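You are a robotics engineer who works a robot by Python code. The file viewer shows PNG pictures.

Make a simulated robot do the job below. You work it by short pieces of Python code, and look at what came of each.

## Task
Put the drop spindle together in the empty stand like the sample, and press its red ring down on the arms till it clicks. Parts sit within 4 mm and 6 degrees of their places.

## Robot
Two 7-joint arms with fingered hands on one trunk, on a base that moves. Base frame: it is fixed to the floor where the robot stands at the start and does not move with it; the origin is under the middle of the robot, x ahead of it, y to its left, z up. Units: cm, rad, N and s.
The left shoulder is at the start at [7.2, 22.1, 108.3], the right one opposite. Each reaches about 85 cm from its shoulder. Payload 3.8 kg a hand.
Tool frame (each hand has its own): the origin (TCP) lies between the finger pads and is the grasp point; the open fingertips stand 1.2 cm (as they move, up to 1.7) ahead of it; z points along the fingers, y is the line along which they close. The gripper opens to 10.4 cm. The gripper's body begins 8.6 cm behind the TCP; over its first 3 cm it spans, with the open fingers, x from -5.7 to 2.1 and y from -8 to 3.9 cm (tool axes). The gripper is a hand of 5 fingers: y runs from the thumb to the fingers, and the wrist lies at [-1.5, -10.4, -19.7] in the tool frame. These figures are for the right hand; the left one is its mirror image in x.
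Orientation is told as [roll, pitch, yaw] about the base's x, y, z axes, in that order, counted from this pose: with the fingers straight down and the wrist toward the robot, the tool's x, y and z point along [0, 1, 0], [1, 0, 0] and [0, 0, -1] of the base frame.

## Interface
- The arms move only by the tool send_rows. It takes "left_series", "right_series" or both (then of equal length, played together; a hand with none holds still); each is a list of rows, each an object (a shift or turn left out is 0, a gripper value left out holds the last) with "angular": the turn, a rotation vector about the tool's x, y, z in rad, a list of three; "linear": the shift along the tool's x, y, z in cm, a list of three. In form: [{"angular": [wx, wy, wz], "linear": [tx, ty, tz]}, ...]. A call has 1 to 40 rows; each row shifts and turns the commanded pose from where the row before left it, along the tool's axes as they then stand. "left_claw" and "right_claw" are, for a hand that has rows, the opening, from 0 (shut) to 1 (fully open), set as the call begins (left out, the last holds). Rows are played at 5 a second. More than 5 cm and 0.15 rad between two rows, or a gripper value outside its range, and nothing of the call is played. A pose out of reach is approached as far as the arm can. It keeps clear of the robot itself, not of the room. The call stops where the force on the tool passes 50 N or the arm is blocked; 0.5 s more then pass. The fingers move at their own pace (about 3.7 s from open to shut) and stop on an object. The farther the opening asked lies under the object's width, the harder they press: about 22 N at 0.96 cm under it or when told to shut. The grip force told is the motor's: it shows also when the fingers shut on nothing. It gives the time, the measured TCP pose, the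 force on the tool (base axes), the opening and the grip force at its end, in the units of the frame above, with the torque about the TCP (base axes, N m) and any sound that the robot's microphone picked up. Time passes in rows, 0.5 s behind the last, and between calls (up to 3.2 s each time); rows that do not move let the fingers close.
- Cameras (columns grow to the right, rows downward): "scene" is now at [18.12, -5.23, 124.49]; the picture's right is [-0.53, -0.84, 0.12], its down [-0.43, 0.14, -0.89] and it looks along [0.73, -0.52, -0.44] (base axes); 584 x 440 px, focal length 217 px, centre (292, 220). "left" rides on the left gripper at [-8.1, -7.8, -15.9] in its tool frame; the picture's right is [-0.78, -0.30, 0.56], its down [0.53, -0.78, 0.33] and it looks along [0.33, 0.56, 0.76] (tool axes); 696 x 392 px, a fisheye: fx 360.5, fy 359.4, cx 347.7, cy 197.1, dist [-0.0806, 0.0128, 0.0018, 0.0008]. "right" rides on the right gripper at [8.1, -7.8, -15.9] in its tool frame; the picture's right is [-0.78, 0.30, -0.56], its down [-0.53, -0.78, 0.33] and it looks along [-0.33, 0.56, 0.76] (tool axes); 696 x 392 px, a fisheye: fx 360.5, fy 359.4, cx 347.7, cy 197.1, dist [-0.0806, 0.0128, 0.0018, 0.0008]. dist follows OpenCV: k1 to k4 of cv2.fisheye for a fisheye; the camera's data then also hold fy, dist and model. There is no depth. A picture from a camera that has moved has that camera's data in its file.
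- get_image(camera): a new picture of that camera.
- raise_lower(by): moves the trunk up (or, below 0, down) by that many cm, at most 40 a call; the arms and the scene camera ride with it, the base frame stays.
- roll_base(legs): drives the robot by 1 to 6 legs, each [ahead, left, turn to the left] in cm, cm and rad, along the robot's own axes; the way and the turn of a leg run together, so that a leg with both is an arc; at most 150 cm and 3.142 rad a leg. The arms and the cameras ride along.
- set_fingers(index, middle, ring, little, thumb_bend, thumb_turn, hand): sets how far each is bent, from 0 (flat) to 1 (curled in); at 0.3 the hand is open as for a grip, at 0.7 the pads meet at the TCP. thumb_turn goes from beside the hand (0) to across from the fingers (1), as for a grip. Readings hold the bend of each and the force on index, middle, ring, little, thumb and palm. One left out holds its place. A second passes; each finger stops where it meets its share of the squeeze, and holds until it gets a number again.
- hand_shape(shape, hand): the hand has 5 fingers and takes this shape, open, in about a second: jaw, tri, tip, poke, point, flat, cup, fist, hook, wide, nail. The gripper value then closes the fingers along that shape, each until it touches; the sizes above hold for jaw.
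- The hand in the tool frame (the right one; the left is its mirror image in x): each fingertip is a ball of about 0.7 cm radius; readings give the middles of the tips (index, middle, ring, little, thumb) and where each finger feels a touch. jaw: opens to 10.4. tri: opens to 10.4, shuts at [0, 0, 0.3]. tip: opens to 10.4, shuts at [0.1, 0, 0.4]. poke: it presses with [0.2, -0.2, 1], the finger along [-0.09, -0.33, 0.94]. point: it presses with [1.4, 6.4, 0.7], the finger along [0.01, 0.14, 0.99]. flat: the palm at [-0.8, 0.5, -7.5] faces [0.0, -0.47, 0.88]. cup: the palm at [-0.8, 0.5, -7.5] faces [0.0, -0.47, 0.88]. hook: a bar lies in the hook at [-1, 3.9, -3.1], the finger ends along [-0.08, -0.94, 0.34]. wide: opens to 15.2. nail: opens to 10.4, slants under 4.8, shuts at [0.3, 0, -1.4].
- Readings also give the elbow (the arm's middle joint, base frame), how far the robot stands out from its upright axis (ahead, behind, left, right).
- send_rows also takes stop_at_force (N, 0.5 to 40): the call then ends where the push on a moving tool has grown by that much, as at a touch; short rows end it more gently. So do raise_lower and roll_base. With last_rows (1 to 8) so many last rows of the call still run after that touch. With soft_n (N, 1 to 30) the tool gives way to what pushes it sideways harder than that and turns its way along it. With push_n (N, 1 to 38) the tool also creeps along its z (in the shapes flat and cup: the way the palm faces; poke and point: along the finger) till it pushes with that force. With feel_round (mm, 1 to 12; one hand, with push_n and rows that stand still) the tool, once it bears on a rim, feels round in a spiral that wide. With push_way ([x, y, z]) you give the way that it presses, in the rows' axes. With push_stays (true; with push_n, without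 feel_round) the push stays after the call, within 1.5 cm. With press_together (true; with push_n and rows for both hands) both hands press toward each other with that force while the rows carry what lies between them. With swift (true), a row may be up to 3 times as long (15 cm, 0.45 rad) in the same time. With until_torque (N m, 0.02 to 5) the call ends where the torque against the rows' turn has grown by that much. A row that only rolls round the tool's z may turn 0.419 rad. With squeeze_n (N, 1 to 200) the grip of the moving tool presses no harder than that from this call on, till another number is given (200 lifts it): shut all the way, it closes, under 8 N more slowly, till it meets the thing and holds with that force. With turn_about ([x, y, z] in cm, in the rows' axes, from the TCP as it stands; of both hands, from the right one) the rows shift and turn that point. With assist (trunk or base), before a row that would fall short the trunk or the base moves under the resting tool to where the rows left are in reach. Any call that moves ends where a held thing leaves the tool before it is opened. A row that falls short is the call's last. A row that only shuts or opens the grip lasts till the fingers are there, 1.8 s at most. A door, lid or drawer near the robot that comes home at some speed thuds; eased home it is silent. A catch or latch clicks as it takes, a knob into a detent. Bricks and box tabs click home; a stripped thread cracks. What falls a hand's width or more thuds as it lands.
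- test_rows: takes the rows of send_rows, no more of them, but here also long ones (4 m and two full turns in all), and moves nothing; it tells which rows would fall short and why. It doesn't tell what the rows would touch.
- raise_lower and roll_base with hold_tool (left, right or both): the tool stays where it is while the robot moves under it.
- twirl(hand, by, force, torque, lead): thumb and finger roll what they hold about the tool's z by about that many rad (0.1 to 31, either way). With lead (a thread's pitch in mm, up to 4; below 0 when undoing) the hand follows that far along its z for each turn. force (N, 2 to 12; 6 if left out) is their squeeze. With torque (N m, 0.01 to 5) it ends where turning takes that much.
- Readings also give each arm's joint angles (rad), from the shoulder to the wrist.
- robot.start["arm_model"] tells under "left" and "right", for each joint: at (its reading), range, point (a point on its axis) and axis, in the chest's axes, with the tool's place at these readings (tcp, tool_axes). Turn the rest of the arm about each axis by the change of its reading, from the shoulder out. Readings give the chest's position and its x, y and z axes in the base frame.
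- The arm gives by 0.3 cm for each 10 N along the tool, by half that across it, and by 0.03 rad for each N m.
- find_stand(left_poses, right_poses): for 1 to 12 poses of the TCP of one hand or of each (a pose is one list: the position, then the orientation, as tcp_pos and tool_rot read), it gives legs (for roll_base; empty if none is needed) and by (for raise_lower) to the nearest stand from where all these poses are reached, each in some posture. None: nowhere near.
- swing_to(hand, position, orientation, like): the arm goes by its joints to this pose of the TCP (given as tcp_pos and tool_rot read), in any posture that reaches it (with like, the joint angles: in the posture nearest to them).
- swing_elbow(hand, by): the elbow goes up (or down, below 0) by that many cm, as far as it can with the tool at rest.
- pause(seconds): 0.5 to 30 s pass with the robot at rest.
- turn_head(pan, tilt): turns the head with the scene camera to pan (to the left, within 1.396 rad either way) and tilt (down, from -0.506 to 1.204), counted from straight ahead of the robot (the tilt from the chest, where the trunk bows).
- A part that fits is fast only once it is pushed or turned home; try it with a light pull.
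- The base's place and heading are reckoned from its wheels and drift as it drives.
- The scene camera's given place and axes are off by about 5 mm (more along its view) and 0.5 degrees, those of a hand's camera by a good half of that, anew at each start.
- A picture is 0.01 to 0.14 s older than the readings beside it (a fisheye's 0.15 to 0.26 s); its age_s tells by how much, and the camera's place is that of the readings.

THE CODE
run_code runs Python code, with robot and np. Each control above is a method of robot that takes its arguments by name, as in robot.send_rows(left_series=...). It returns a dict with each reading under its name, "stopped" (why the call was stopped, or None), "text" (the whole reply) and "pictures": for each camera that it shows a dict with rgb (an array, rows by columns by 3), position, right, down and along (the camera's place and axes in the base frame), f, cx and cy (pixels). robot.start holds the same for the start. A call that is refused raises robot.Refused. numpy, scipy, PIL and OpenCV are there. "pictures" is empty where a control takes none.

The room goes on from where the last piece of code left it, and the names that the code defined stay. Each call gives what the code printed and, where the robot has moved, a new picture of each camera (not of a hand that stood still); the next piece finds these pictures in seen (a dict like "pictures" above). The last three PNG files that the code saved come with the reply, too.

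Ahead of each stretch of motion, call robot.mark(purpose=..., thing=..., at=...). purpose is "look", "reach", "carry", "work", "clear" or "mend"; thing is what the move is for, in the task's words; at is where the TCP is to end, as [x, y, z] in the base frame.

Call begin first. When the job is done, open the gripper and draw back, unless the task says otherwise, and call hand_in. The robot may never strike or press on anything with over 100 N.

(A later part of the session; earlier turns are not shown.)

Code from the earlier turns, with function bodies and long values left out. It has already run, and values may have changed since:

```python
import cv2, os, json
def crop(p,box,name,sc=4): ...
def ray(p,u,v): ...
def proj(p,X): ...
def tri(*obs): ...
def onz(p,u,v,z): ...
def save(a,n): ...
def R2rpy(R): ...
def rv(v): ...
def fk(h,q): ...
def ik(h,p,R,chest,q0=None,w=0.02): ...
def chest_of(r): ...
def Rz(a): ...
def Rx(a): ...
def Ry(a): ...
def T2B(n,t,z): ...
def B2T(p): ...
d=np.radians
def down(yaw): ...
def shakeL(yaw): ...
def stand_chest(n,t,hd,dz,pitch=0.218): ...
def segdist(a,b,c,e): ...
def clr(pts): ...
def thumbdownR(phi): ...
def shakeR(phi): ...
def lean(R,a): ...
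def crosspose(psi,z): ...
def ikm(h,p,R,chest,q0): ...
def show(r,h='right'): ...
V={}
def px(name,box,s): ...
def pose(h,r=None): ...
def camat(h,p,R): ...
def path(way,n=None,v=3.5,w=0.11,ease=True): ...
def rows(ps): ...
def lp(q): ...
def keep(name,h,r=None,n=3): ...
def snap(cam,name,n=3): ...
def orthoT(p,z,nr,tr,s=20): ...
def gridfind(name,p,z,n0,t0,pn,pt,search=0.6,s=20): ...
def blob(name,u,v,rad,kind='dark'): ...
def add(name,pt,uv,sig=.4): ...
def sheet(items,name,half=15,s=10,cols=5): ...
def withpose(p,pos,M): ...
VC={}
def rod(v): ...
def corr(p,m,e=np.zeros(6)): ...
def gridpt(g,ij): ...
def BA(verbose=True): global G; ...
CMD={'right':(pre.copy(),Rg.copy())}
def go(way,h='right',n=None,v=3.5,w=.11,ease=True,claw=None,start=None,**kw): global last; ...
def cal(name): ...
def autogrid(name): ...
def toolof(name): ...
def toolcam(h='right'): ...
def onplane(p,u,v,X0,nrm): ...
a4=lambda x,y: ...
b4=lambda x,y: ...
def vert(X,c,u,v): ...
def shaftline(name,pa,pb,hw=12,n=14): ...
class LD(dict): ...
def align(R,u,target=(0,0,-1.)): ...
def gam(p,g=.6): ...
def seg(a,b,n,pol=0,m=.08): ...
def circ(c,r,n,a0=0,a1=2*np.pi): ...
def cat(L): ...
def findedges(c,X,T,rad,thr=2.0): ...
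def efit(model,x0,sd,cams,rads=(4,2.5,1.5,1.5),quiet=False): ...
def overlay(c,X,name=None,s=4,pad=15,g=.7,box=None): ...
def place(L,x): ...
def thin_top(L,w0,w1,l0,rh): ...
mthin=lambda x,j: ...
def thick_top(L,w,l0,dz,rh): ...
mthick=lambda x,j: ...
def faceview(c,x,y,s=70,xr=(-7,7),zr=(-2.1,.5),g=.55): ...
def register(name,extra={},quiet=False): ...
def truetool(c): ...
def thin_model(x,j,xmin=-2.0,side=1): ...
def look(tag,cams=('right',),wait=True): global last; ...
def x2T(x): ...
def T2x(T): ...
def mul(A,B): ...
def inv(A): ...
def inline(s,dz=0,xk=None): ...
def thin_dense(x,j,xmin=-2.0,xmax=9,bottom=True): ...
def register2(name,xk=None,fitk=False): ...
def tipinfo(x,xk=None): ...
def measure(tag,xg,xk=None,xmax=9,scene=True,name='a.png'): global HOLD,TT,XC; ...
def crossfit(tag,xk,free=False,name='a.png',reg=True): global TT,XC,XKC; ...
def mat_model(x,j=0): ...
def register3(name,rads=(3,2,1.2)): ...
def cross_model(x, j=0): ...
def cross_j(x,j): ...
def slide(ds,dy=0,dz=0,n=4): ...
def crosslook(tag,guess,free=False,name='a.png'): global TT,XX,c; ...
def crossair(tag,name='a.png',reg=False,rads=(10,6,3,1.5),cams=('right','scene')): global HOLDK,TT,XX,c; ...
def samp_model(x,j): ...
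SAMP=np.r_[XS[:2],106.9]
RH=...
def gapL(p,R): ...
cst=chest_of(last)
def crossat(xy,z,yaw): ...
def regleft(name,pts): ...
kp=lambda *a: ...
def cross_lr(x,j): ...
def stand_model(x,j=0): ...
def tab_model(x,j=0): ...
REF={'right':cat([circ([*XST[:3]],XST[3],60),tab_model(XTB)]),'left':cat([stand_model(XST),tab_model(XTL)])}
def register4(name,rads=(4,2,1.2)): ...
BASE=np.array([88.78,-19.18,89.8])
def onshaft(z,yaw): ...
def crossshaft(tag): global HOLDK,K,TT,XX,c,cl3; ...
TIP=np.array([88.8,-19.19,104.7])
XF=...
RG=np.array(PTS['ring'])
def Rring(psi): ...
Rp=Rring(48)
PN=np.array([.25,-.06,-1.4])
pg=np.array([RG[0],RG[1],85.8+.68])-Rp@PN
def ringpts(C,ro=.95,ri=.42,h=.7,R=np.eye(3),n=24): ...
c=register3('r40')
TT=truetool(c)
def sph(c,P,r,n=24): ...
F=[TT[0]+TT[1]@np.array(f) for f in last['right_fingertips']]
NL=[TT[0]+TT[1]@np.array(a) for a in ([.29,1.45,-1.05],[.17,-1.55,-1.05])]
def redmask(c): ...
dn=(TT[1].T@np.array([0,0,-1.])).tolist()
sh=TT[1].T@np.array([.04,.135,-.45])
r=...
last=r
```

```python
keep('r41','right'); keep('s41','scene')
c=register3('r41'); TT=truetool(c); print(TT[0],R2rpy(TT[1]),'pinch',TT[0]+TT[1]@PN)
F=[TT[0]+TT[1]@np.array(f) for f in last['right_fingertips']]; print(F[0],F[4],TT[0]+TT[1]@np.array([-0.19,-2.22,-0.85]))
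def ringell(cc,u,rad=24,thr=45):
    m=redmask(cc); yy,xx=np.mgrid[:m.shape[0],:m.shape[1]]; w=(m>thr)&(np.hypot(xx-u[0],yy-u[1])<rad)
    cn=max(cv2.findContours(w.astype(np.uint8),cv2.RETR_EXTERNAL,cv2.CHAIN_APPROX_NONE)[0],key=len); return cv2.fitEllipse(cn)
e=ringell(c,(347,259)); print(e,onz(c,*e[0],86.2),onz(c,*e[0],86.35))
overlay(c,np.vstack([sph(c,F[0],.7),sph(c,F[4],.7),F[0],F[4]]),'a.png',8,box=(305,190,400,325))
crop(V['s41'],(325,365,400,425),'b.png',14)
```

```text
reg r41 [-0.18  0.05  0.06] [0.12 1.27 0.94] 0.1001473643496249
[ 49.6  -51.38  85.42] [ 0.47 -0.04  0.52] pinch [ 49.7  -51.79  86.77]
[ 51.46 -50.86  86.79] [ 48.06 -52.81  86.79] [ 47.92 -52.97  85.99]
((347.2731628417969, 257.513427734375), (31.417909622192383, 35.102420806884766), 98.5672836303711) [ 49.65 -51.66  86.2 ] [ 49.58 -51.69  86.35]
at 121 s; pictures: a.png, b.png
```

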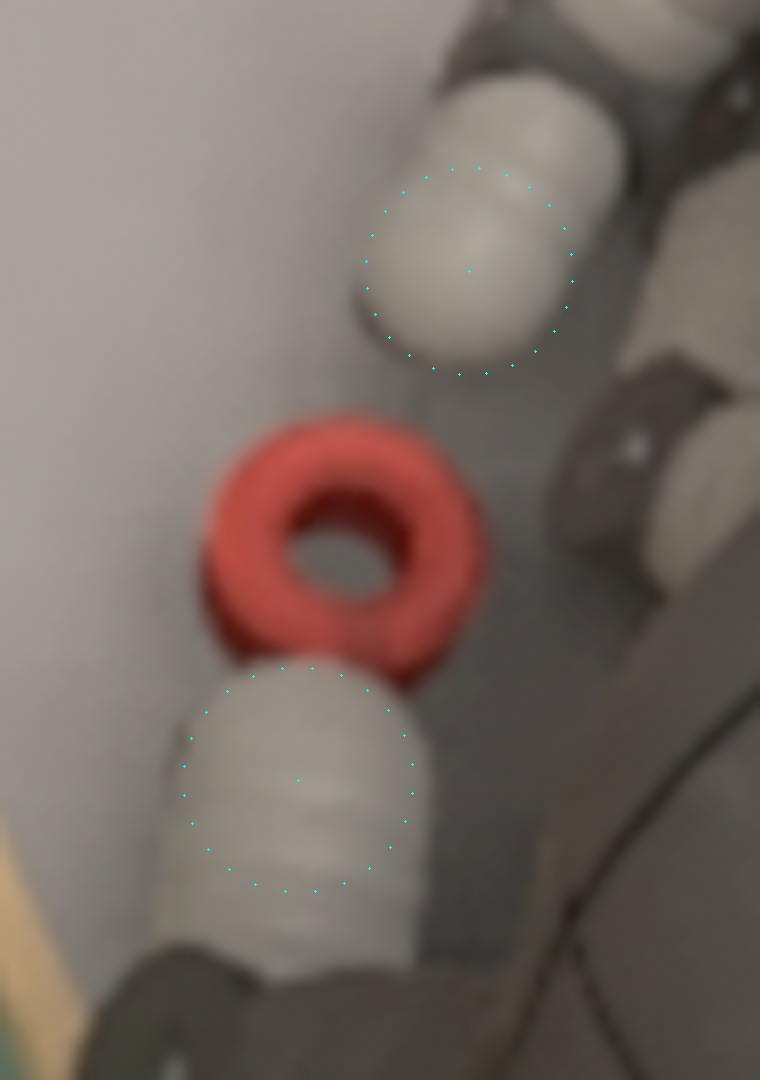

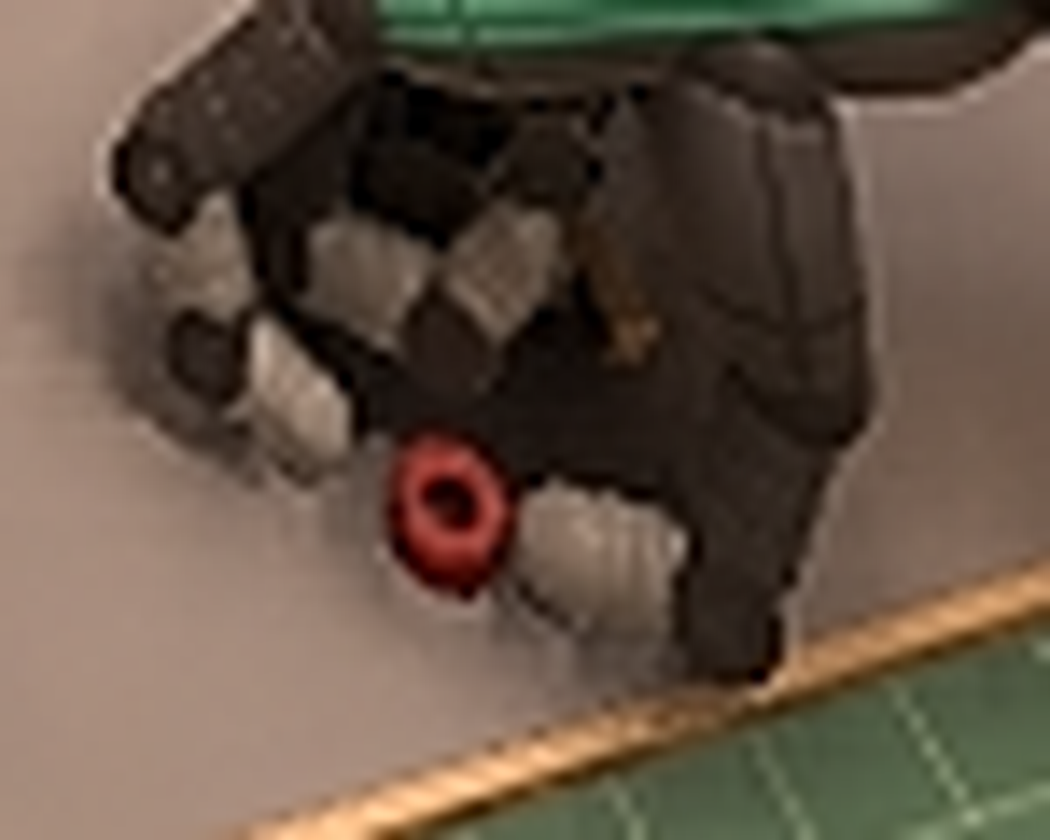

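```python
sh=TT[1].T@(np.array([-.5,.87,0])*.1+np.array([.87,.5,0])*-.04)
r=robot.send_rows(right_series=[{'linear':sh.tolist()}]+[{'linear':[0,0,0]}]*5,push_n=2.5,push_way=dn,right_claw=0,squeeze_n=6); last=r; show(r)
keep('r42','right'); keep('s42','scene')
crop(gam(cal('r42'),.7),(305,190,400,325),'a.png',8)
crop(V['s42'],(325,365,400,425),'b.png',14)
```

```text
stopped: None t 122.8
  tcp_pos [49.57, -51.13, 85.18]
  tool_rot [0.472, -0.045, 0.52]
  contact_force [0.0, 0.1, 3.3]
  ft_torque [-0.03, 0.05, -0.01]
  grip_width 1.26
  finger_force 4.1
  finger forces [3.4, 0.1, 0.0, 0.0, 5.8, 0.0]
  fingertips [[0.26, 1.32, -1.3], [-0.74, -0.36, -5.31], [-2.49, -0.63, -6.13], [-3.58, -0.71, -6.65], [0.32, -1.47, -1.65]]
  joint angles [-0.422, 0.555, 0.625, 1.916, 1.515, -1.501, -0.635]
  elbow [14.32, -54.07, 99.17]
  + left_mean force [-0.05, -0.01, -0.02]
  + right_mean force [-0.33, -0.1, 1.93]
  + right_touch [[0.34, 0.89, -1.28], None, None, None, [-0.04, -1.24, -1.2]]
  + right joints allow a turn about the tool's z of [3.142, -2.618]
  + stops so far 2
at 123 s; pictures: scene, right, a.png, b.png
```

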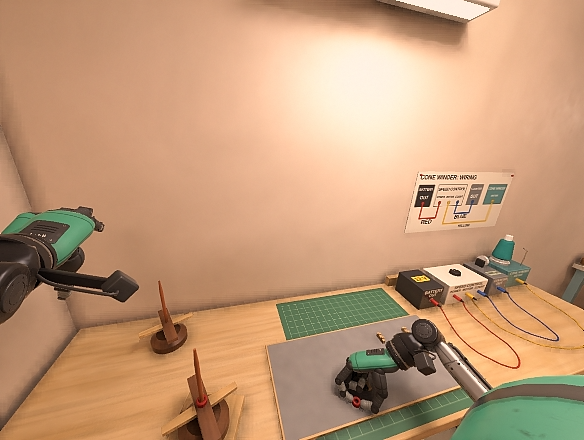

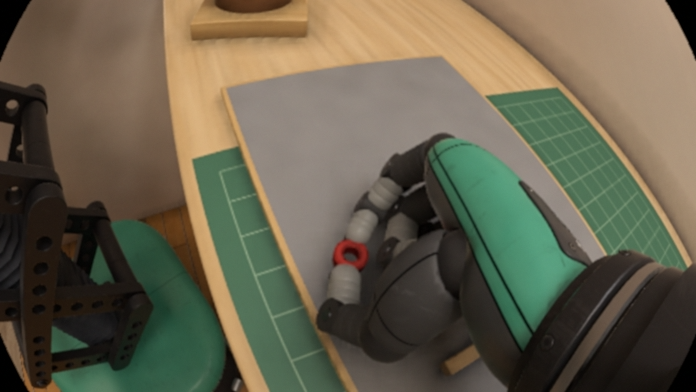

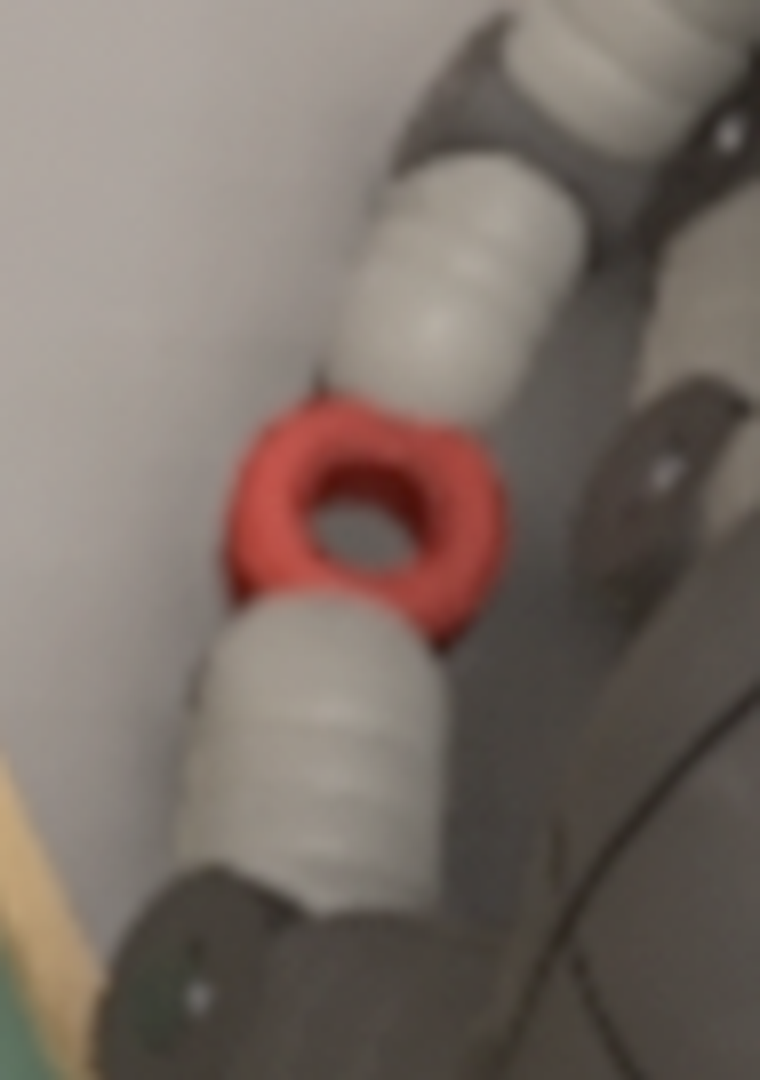

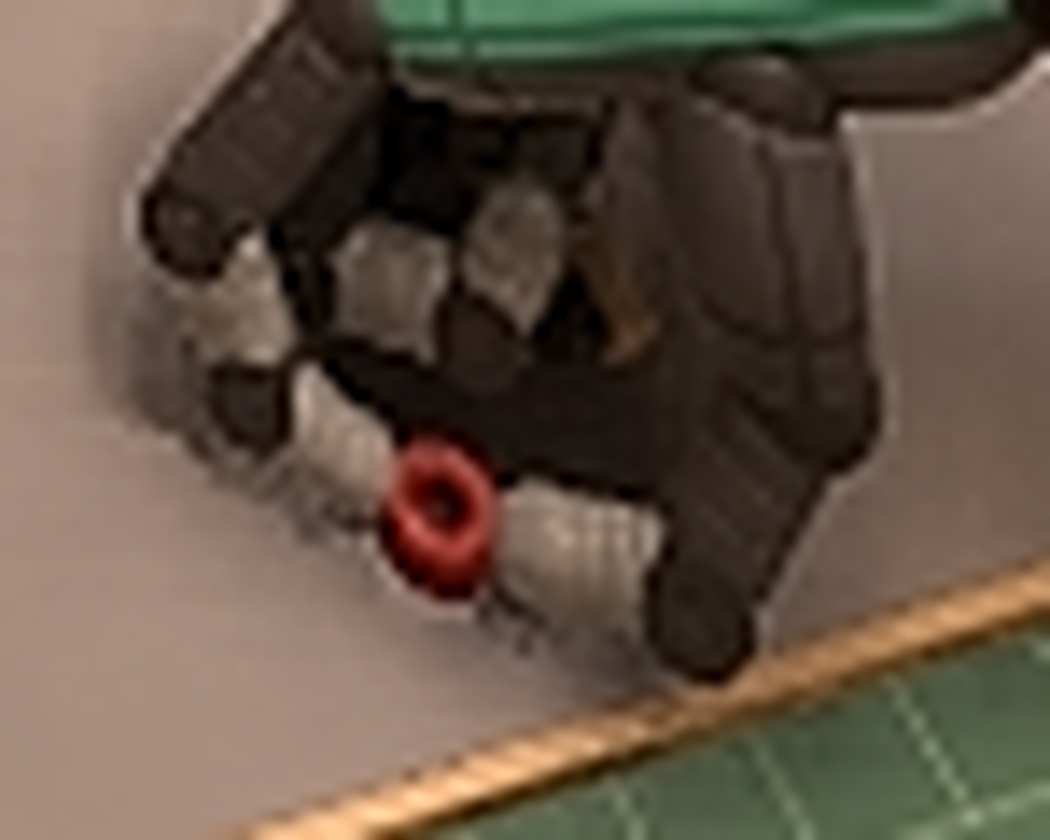

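```python
robot.mark(purpose='carry',thing='red ring',at=[88.9,-18.7,91.0])
p,R=pose('right'); RPICK=R.copy(); CMD['right']=(p,R)
r=go([(p+[0,0,3.2],R)],n=4,ease=False,squeeze_n=7); show(r)
look(43,('right','scene')); show(last)
crop(gam(cal('r43'),.7),(305,190,400,325),'a.png',8)
crop(V['s43'],(330,355,405,415),'b.png',14)
```

```text
stopped: None t 124.0
  tcp_pos [49.61, -51.25, 88.3]
  tool_rot [0.472, -0.045, 0.52]
  contact_force [-0.2, 0.8, 0.3]
  ft_torque [0.0, 0.04, 0.02]
  grip_width 1.26
  finger_force 3.5
  finger forces [3.2, 0.0, 0.0, 0.0, 3.1, 0.1]
  fingertips [[0.4, 1.21, -1.33], [-0.83, -0.31, -5.47], [-2.48, -0.44, -6.14], [-3.58, -0.71, -6.65], [0.25, -1.61, -1.63]]
  joint angles [-0.426, 0.578, 0.674, 1.976, 1.548, -1.543, -0.564]
  elbow [14.34, -54.71, 99.7]
  + right_touch [[0.41, 0.72, -1.25], None, None, None, [0.24, -1.0, -1.53]]
  + right joints allow a turn about the tool's z of [3.142, -2.618]
  + stops so far 2
stopped: None t 124.5
  tcp_pos [49.63, -51.26, 88.28]
  tool_rot [0.474, -0.045, 0.52]
  contact_force [0.6, -0.2, 0.8]
  ft_torque [-0.01, 0.0, 0.01]
  grip_width 1.26
  finger_force 3.2
  finger forces [3.1, 0.1, 0.0, 0.0, 3.1, 0.0]
  fingertips [[0.4, 1.21, -1.33], [-0.83, -0.31, -5.47], [-2.48, -0.44, -6.14], [-3.58, -0.71, -6.65], [0.25, -1.61, -1.63]]
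  joint angles [-0.424, 0.578, 0.674, 1.974, 1.548, -1.543, -0.565]
  elbow [14.39, -55.05, 99.77]
  + left_mean force [-0.27, -0.16, -0.17]
  + right_mean force [-0.36, -0.21, -0.29]
  + right_touch [[0.45, 0.73, -1.29], None, None, None, [0.13, -0.99, -1.49]]
  + stops so far 2
at 125 s; pictures: scene, right, a.png, b.png
```

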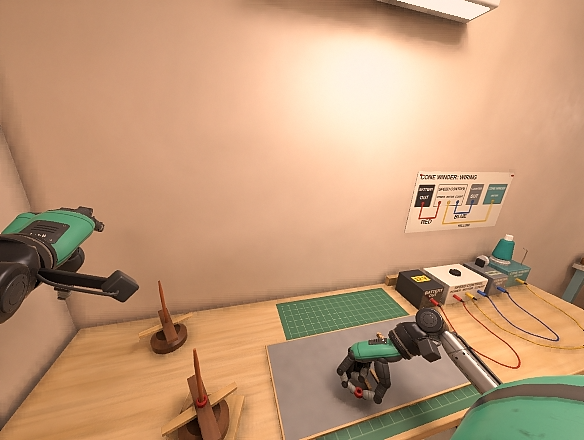

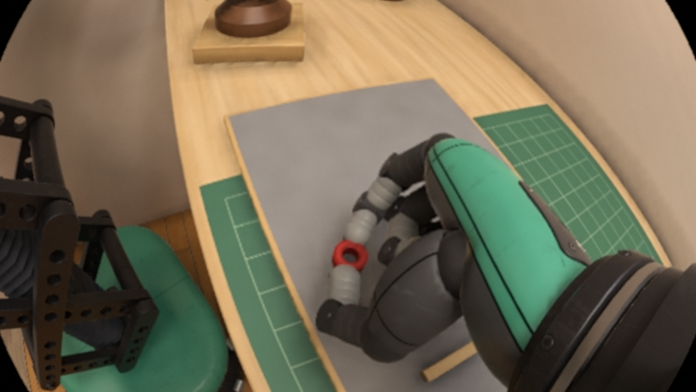

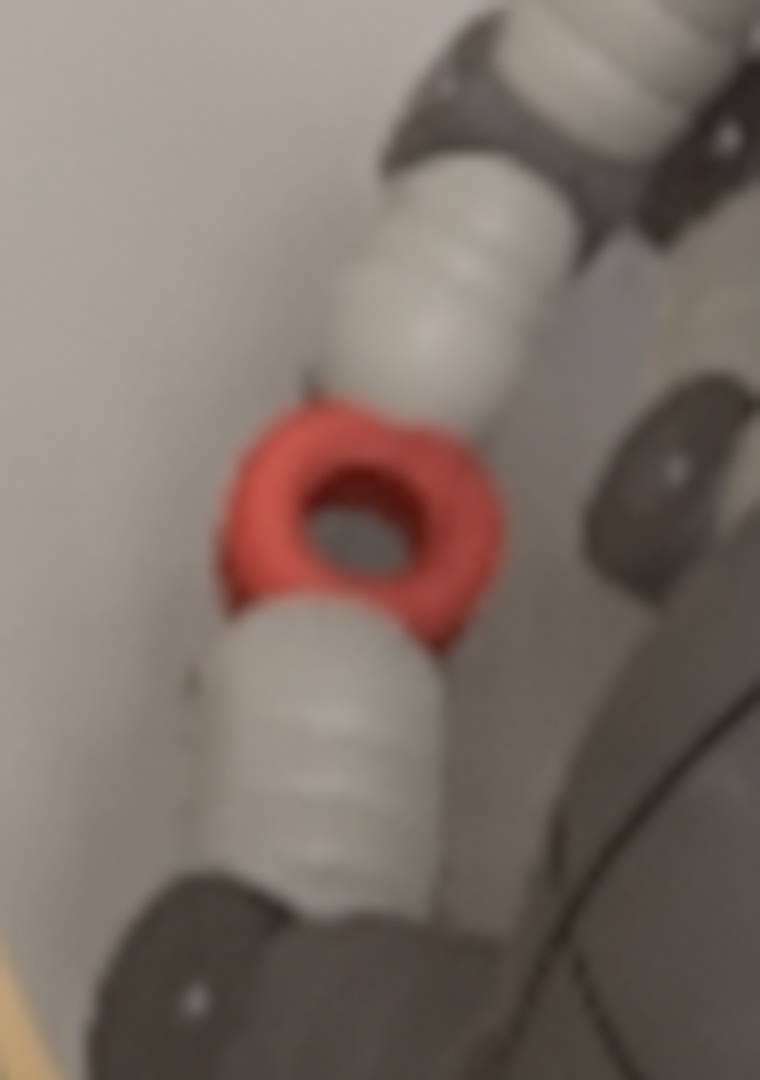

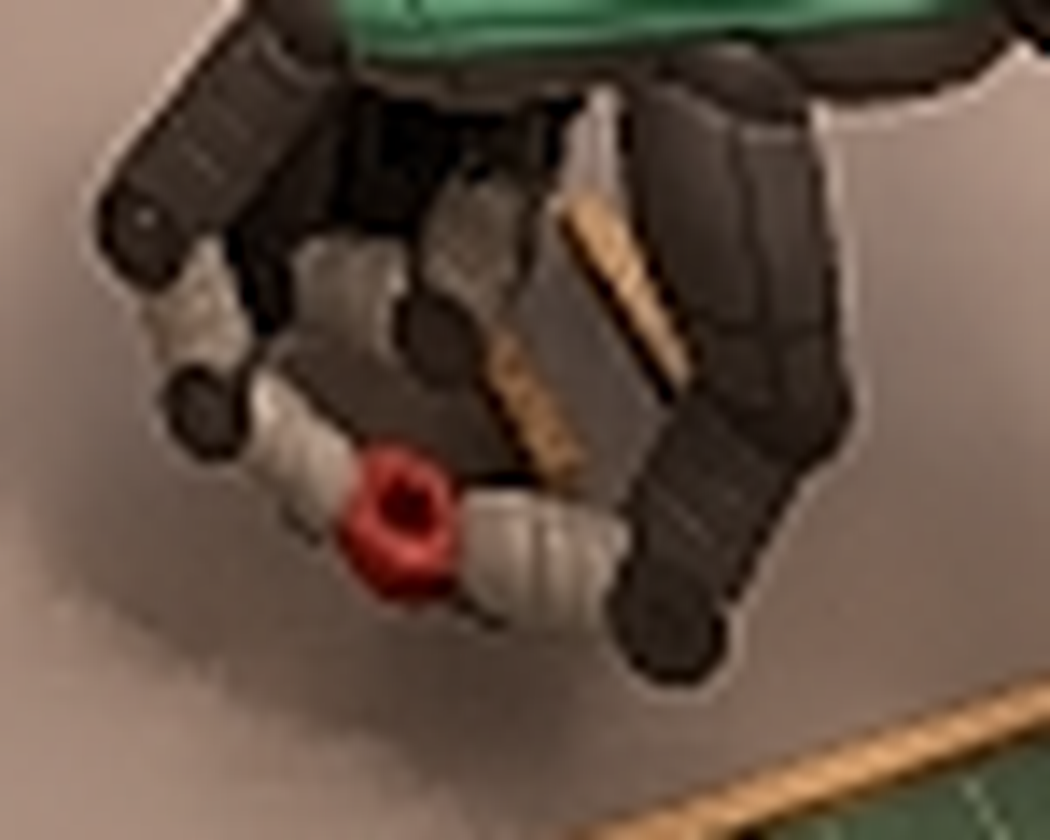

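```python
tc=toolcam(); tc['rgb']=V['r43']['rgb']; tc['cam']='right'; tc.pop('lin',None)
o,dv=ray(tc,305+358/8-.5,190+541/8-.5); RC=o+dv*(-.15-o[1])/dv[1]; print('ring centre in tool',RC, 'axis',RPICK.T@[0,0,1])
print(TIP,BASE)
p,R=pose('right'); CMD['right']=(p,R)
Rs=Rz(d(-18))@RPICK; print(R2rpy(Rs))
TP=np.array([88.85,-19.19,104.75])
pe=TP+[0,0,2.0]-Rs@RC
way=[(np.array([56,-49.5,96.]),Rz(d(-4))@RPICK),(np.array([79,-34,105.5]),Rz(d(-14))@RPICK),(pe,Rs)]
ps=path([CMD['right']]+way,v=3.2)
t=robot.test_rows(right_series=rows(ps)); print(len(ps),t['text'])
print([float(round(min(segdist(p+R@np.array(a),p+R@np.array(a)+1e-3,SAMP,SAMP*[1,1,0]+[0,0,85])-r_ for a,r_ in RH),1)) for p,R in ps])
print([float(gapL(p,R)) for p,R in ps])
q=np.array(last['right_joint angles']); out=[]
for p,R in ps:
    q,e,pts=ik('right',p,R,cst,q); out.append(float(clr(pts)))
print(out,q,pe)
```

```text
ring centre in tool [ 0.18 -0.15 -1.14] axis [ 0.45  0.04 -0.89]
[ 88.8  -19.19 104.7 ] [ 88.78 -19.18  89.8 ]
[ 0.47 -0.04  0.21]
22 every row is in reach
right fingertips at the last pose, as now bent (base frame): [[90.3, -18.7, 106.9], [89.3, -21.9, 109.9], [89.4, -23.7, 109.8], [89.5, -25.0, 109.8], [87.6, -19.5, 107.0]]
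[27.1, 26.9, 26.4, 25.6, 24.8, 24.0, 23.2, 22.4, 21.7, 21.3, 20.7, 19.5, 18.5, 17.9, 17.6, 17.6, 17.8, 18.4, 19.2, 18.9, 18.7, 18.7]
[41.2, 40.6, 39.2, 37.3, 35.4, 33.7, 31.7, 29.7, 27.6, 25.6, 23.7, 22.0, 20.5, 19.2, 18.1, 17.2, 15.9, 13.4, 10.5, 7.5, 5.4, 4.5]
[43.3, 43.3, 43.3, 43.3, 43.0, 41.8, 40.5, 39.1, 37.7, 36.2, 34.8, 33.4, 32.0, 30.6, 29.2, 27.9, 26.6, 25.3, 24.0, 22.6, 21.6, 21.2] [ 1.54  0.42 -1.33  1.03  1.52 -0.87  0.48] [ 88.97 -18.8  105.66]
at 125 s; pictures: scene
```

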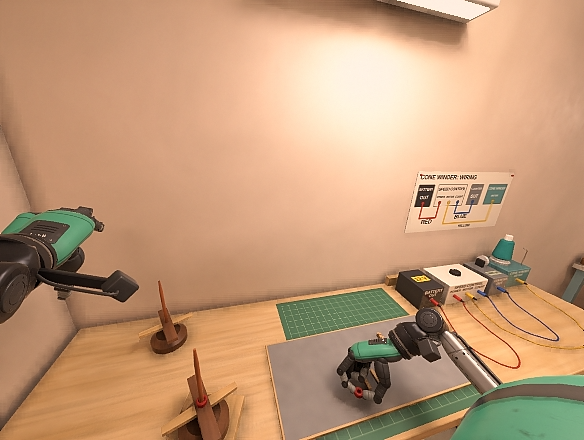

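```python
r=go(way,v=3.2); show(r)
look(44,('right','left','scene'))
crop(gam(cal('r44'),.7),(290,190,420,350),'a.png',6)
crop(gam(cal('l44'),.7),(470,110,640,280),'b.png',6)
```

```text
stopped: None t 129.2
  tcp_pos [89.13, -18.47, 105.55]
  tool_rot [0.471, -0.046, 0.205]
  contact_force [-0.3, 0.4, -0.1]
  ft_torque [-0.03, 0.02, 0.05]
  grip_width 1.31
  finger_force 2.1
  finger forces [3.3, 0.0, 0.0, 0.0, 3.3, 0.0]
  fingertips [[0.28, 1.18, -1.48], [-0.79, -0.27, -5.69], [-2.44, -0.51, -6.45], [-3.68, -0.57, -7.01], [0.25, -1.61, -1.63]]
  joint angles [1.21, 0.19, -0.578, 1.021, 0.909, -1.194, 0.349]
  elbow [50.81, -41.13, 111.48]
  + right_touch [[0.39, 0.66, -1.36], None, None, None, [0.16, -0.83, -1.54]]
  + right joints allow a turn about the tool's z of [1.047, -0.698]
  + stops so far 2
at 130 s; pictures: scene, right, a.png, b.png
```

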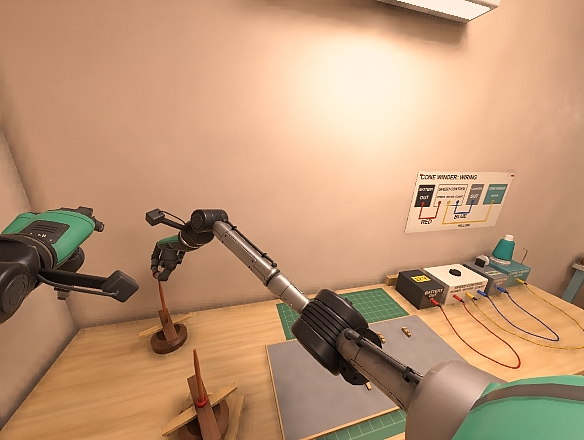

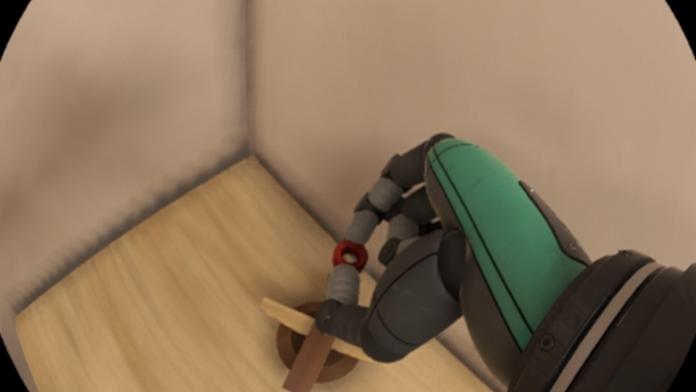

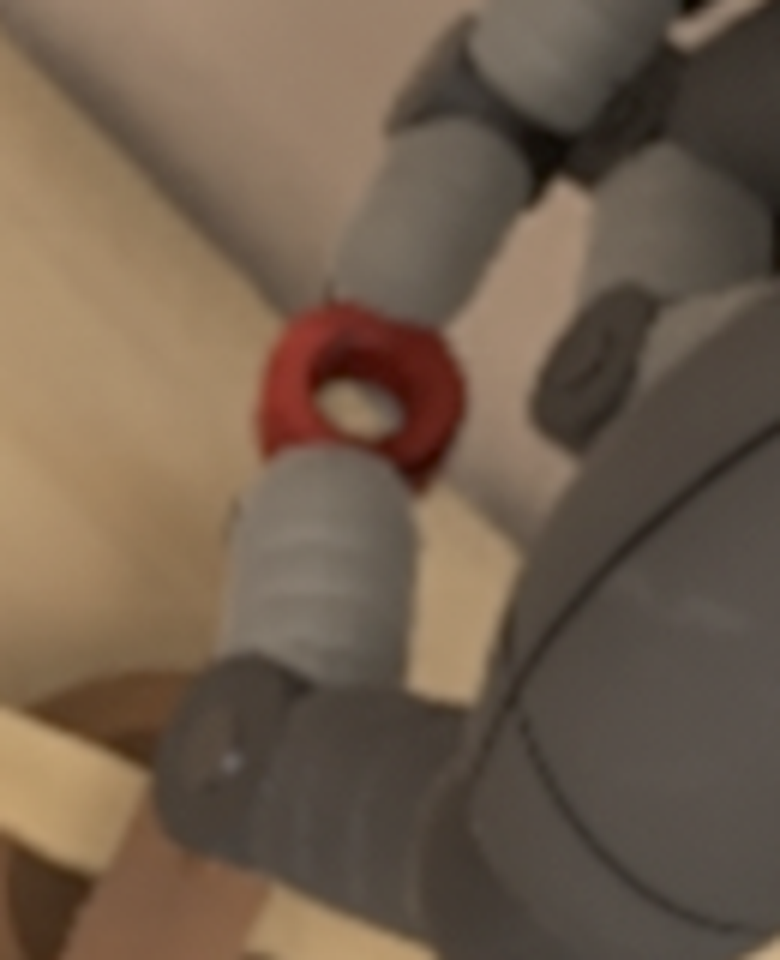

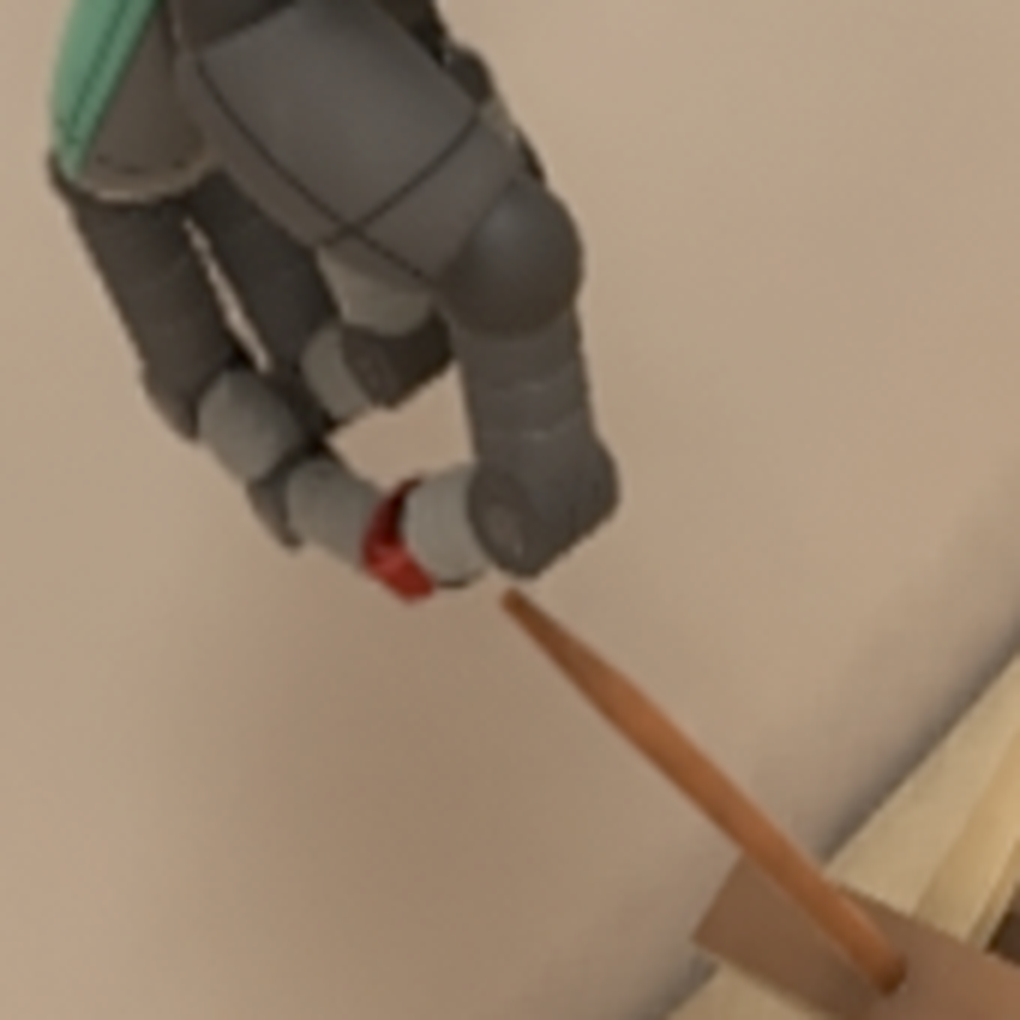

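```python
cr=register4('r44'); cl=register4('l44'); cs=cal('s44'); TT=truetool(cr); print(TT[0],R2rpy(TT[1]),pose('right')[0])
C=TT[0]+TT[1]@RC; print('ring',C)
X=np.vstack([ringpts(C+[0,0,.33],ro=.9,ri=.4,h=.66,n=20),TIP,[TIP-[0,0,z] for z in (1,2,3,4)]])
a=overlay(cr,X,None,12,box=(320,228,380,288)); b=overlay(cl,X,None,12,box=(515,170,575,230))
a0=cv2.resize(gam(cal('r43'),.7)[228:288,320:380],None,fx=12,fy=12,interpolation=cv2.INTER_CUBIC)
save(np.hstack([a0,a]),'a.png'); save(b,'b.png')
overlay(cs,X[::2],'c.png',20,box=(140,252,185,300))
```

```text
reg r44 [-0.42 -0.02 -0.17] [  0.22 -12.34  -1.52]
reg l44 [-0.   -0.01 -0.01] [ 0.31 -0.27 -0.47]
[ 88.88 -18.57 105.51] [ 0.47 -0.06  0.2 ] [ 89.13 -18.48 105.55]
ring [ 88.74 -18.96 106.6 ]
at 130 s; pictures: a.png, b.png, c.png
```

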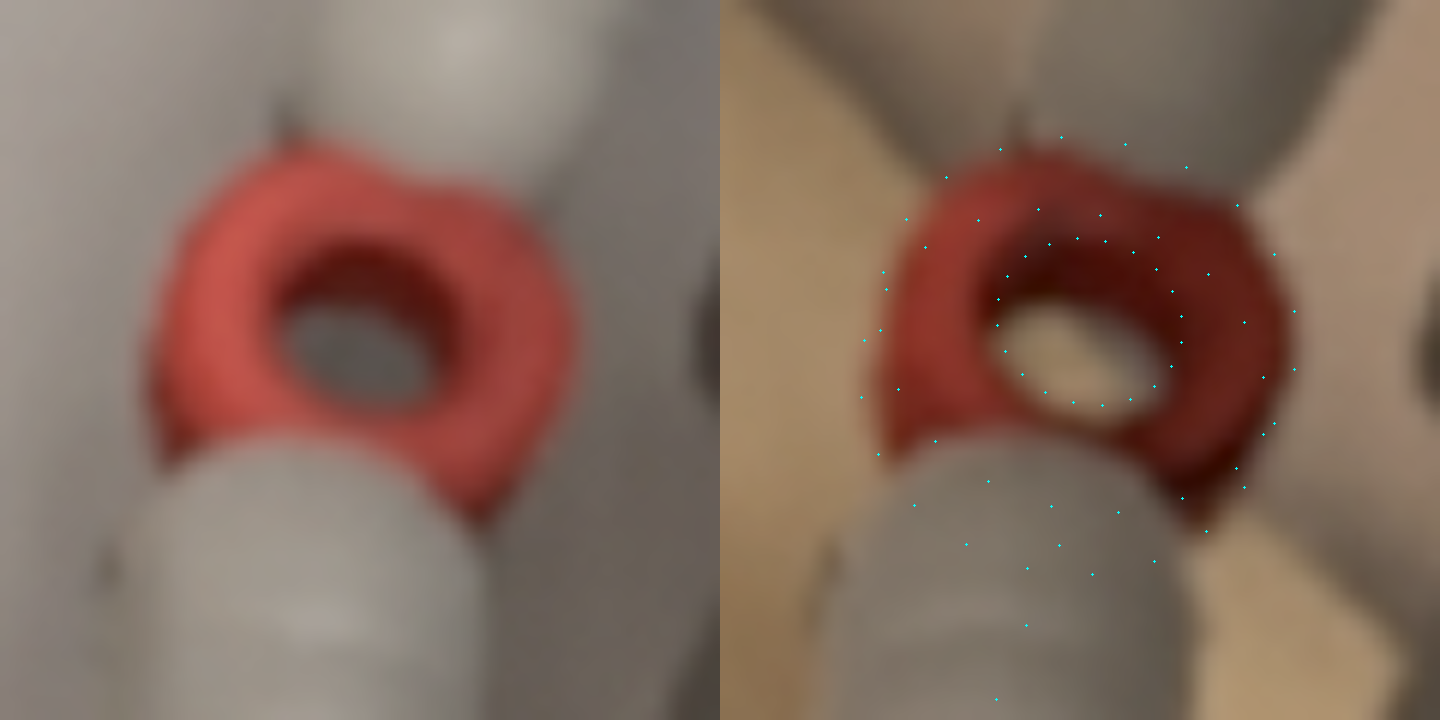

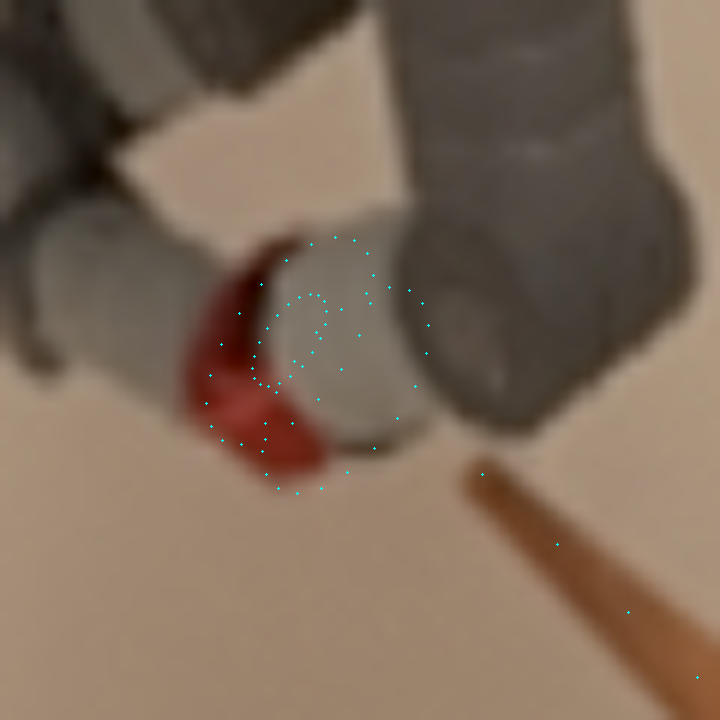

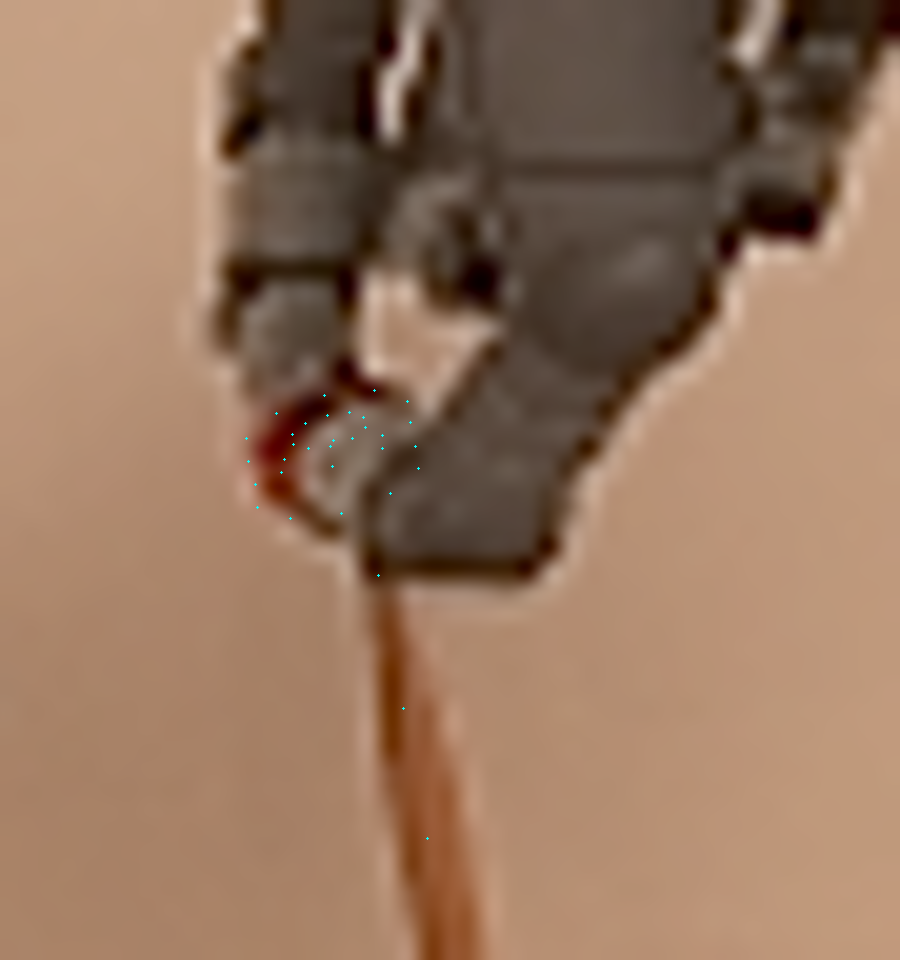

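```python
ul=proj(cl,C[None])[0]+[-1.9,-.9]; us=proj(cs,C[None])[0]+[0,-.2]; ur=np.array([320+(1081-720)/12-.5,228+363/12-.5])
print(tri((cl,*ul),(cal('r44'),*ur))); print(tri((cl,*ul),(cr,*ur))); print(tri((cl,*ul),(cs,*us))); print(tri((cl,*ul),(cs,*us),(cal('r44'),*ur)))
p,R=pose('right'); print(p+R@RC)
print(cl['position'],cal('r44')['position'],cs['position'])
for k in ('r32','r33','r34','r35','r36','r37'):
    if k in VC: print(k,truetool(VC[k])[0]-truetool(cal(k))[0])
X,T=REF['right']; overlay(cal('r44'),np.vstack([X,cross_model(XF)[0]]),'a.png',3,box=(0,120,500,392))
```

```text
(array([ 88.91, -18.94, 106.71]), [0.02, 0.02])
(array([ 88.58, -18.95, 106.89]), [0.07, 0.07])
(array([ 89.25, -18.96, 106.44]), [0.07, 0.07])
(array([ 88.97, -18.95, 106.6 ]), [0.08, 0.07, 0.01])
[ 89.01 -18.87 106.64]
[ 60.96 -15.92 122.95] [ 80.49 -20.48 123.23] [ 32.14 -20.73 138.71]
r32 [0. 0. 0.]
r33 [ 0.07  0.15 -0.07]
r34 [ 0.18  0.11 -0.  ]
r35 [-0.09 -0.03 -0.01]
r36 [-0.18  0.05  0.08]
r37 [-0.04  0.13  0.01]
at 130 s; pictures: a.png
```

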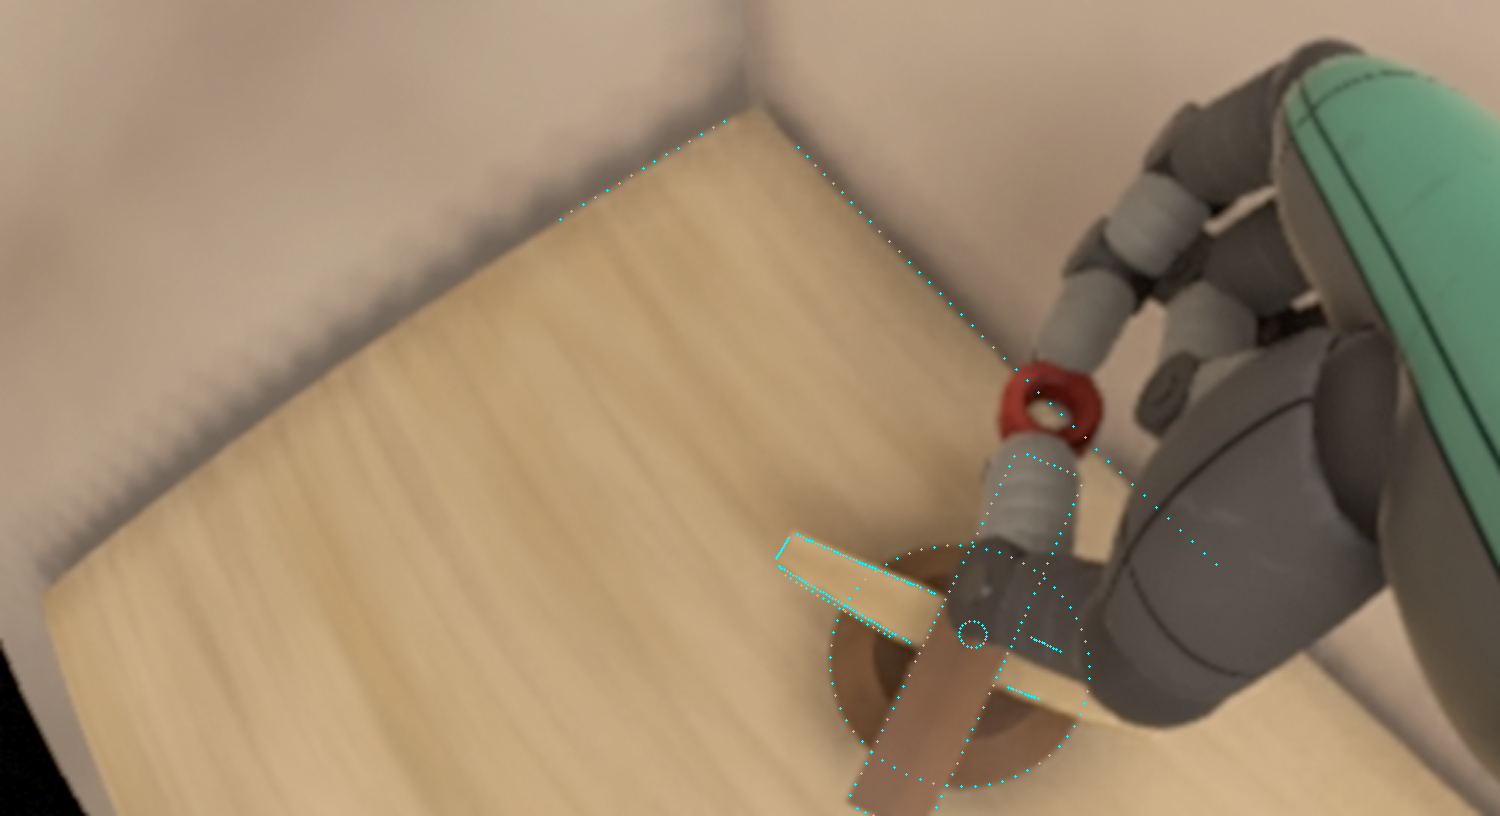

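```python
def shift(dv,n=3,**kw):
    global last
    p,R=pose('right'); s=R.T@np.array(dv,float)/n
    last=robot.send_rows(right_series=[{'linear':s.tolist()}]*n,**kw); CMD['right']=pose('right'); return last
r=shift([-.11,-.24,-1.35],n=3,stop_at_force=2.5); show(r)
look(45,('right','left','scene'))
def ringview(tag,C=None):
    cr=cal(f'r{tag}'); cl=register4(f'l{tag}'); cs=cal(f's{tag}'); TT=truetool(cr)
    C=TT[0]+TT[1]@RC if C is None else C; print('ring',C)
    X=np.vstack([ringpts(C+[0,0,.33],ro=.88,ri=.4,h=.66,n=20),TIP,[TIP-[0,0,z] for z in (1,2,3,4)]])
    u=proj(cl,C[None])[0].astype(int); v=proj(cs,C[None])[0].astype(int)
    a=overlay(cr,X[-5:],None,12,box=(320,228,380,288)); b=overlay(cl,X,None,12,box=(u[0]-25,u[1]-25,u[0]+35,u[1]+35))
    save(np.hstack([a,b]),'a.png'); overlay(cs,X[::2],'b.png',16,box=(v[0]-20,v[1]-22,v[0]+25,v[1]+24))
    return cr,cl,cs,C
cr,cl,cs,C=ringview(45)
```

```text
stopped: None t 130.6
  tcp_pos [89.09, -18.78, 103.95]
  tool_rot [0.471, -0.046, 0.205]
  contact_force [0.0, 0.1, 0.2]
  ft_torque [0.0, -0.01, 0.01]
  grip_width 1.26
  finger_force 3.1
  finger forces [3.1, 0.1, 0.0, 0.1, 3.1, 0.0]
  fingertips [[0.35, 1.23, -1.24], [-0.84, -0.33, -5.45], [-2.48, -0.62, -6.2], [-3.58, -0.64, -6.81], [0.25, -1.61, -1.63]]
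  joint angles [1.178, 0.199, -0.576, 1.033, 0.908, -1.175, 0.339]
  elbow [50.63, -41.34, 110.57]
  + right_touch [[0.4, 0.64, -1.32], None, None, None, [0.19, -0.9, -1.43]]
  + right joints allow a turn about the tool's z of [1.222, -0.698]
  + stops so far 2
reg l45 [-0.   -0.01 -0.01] [ 0.2  -0.37 -0.44]
ring [ 89.03 -19.32 105.18]
at 131 s; pictures: scene, right, a.png, b.png
```

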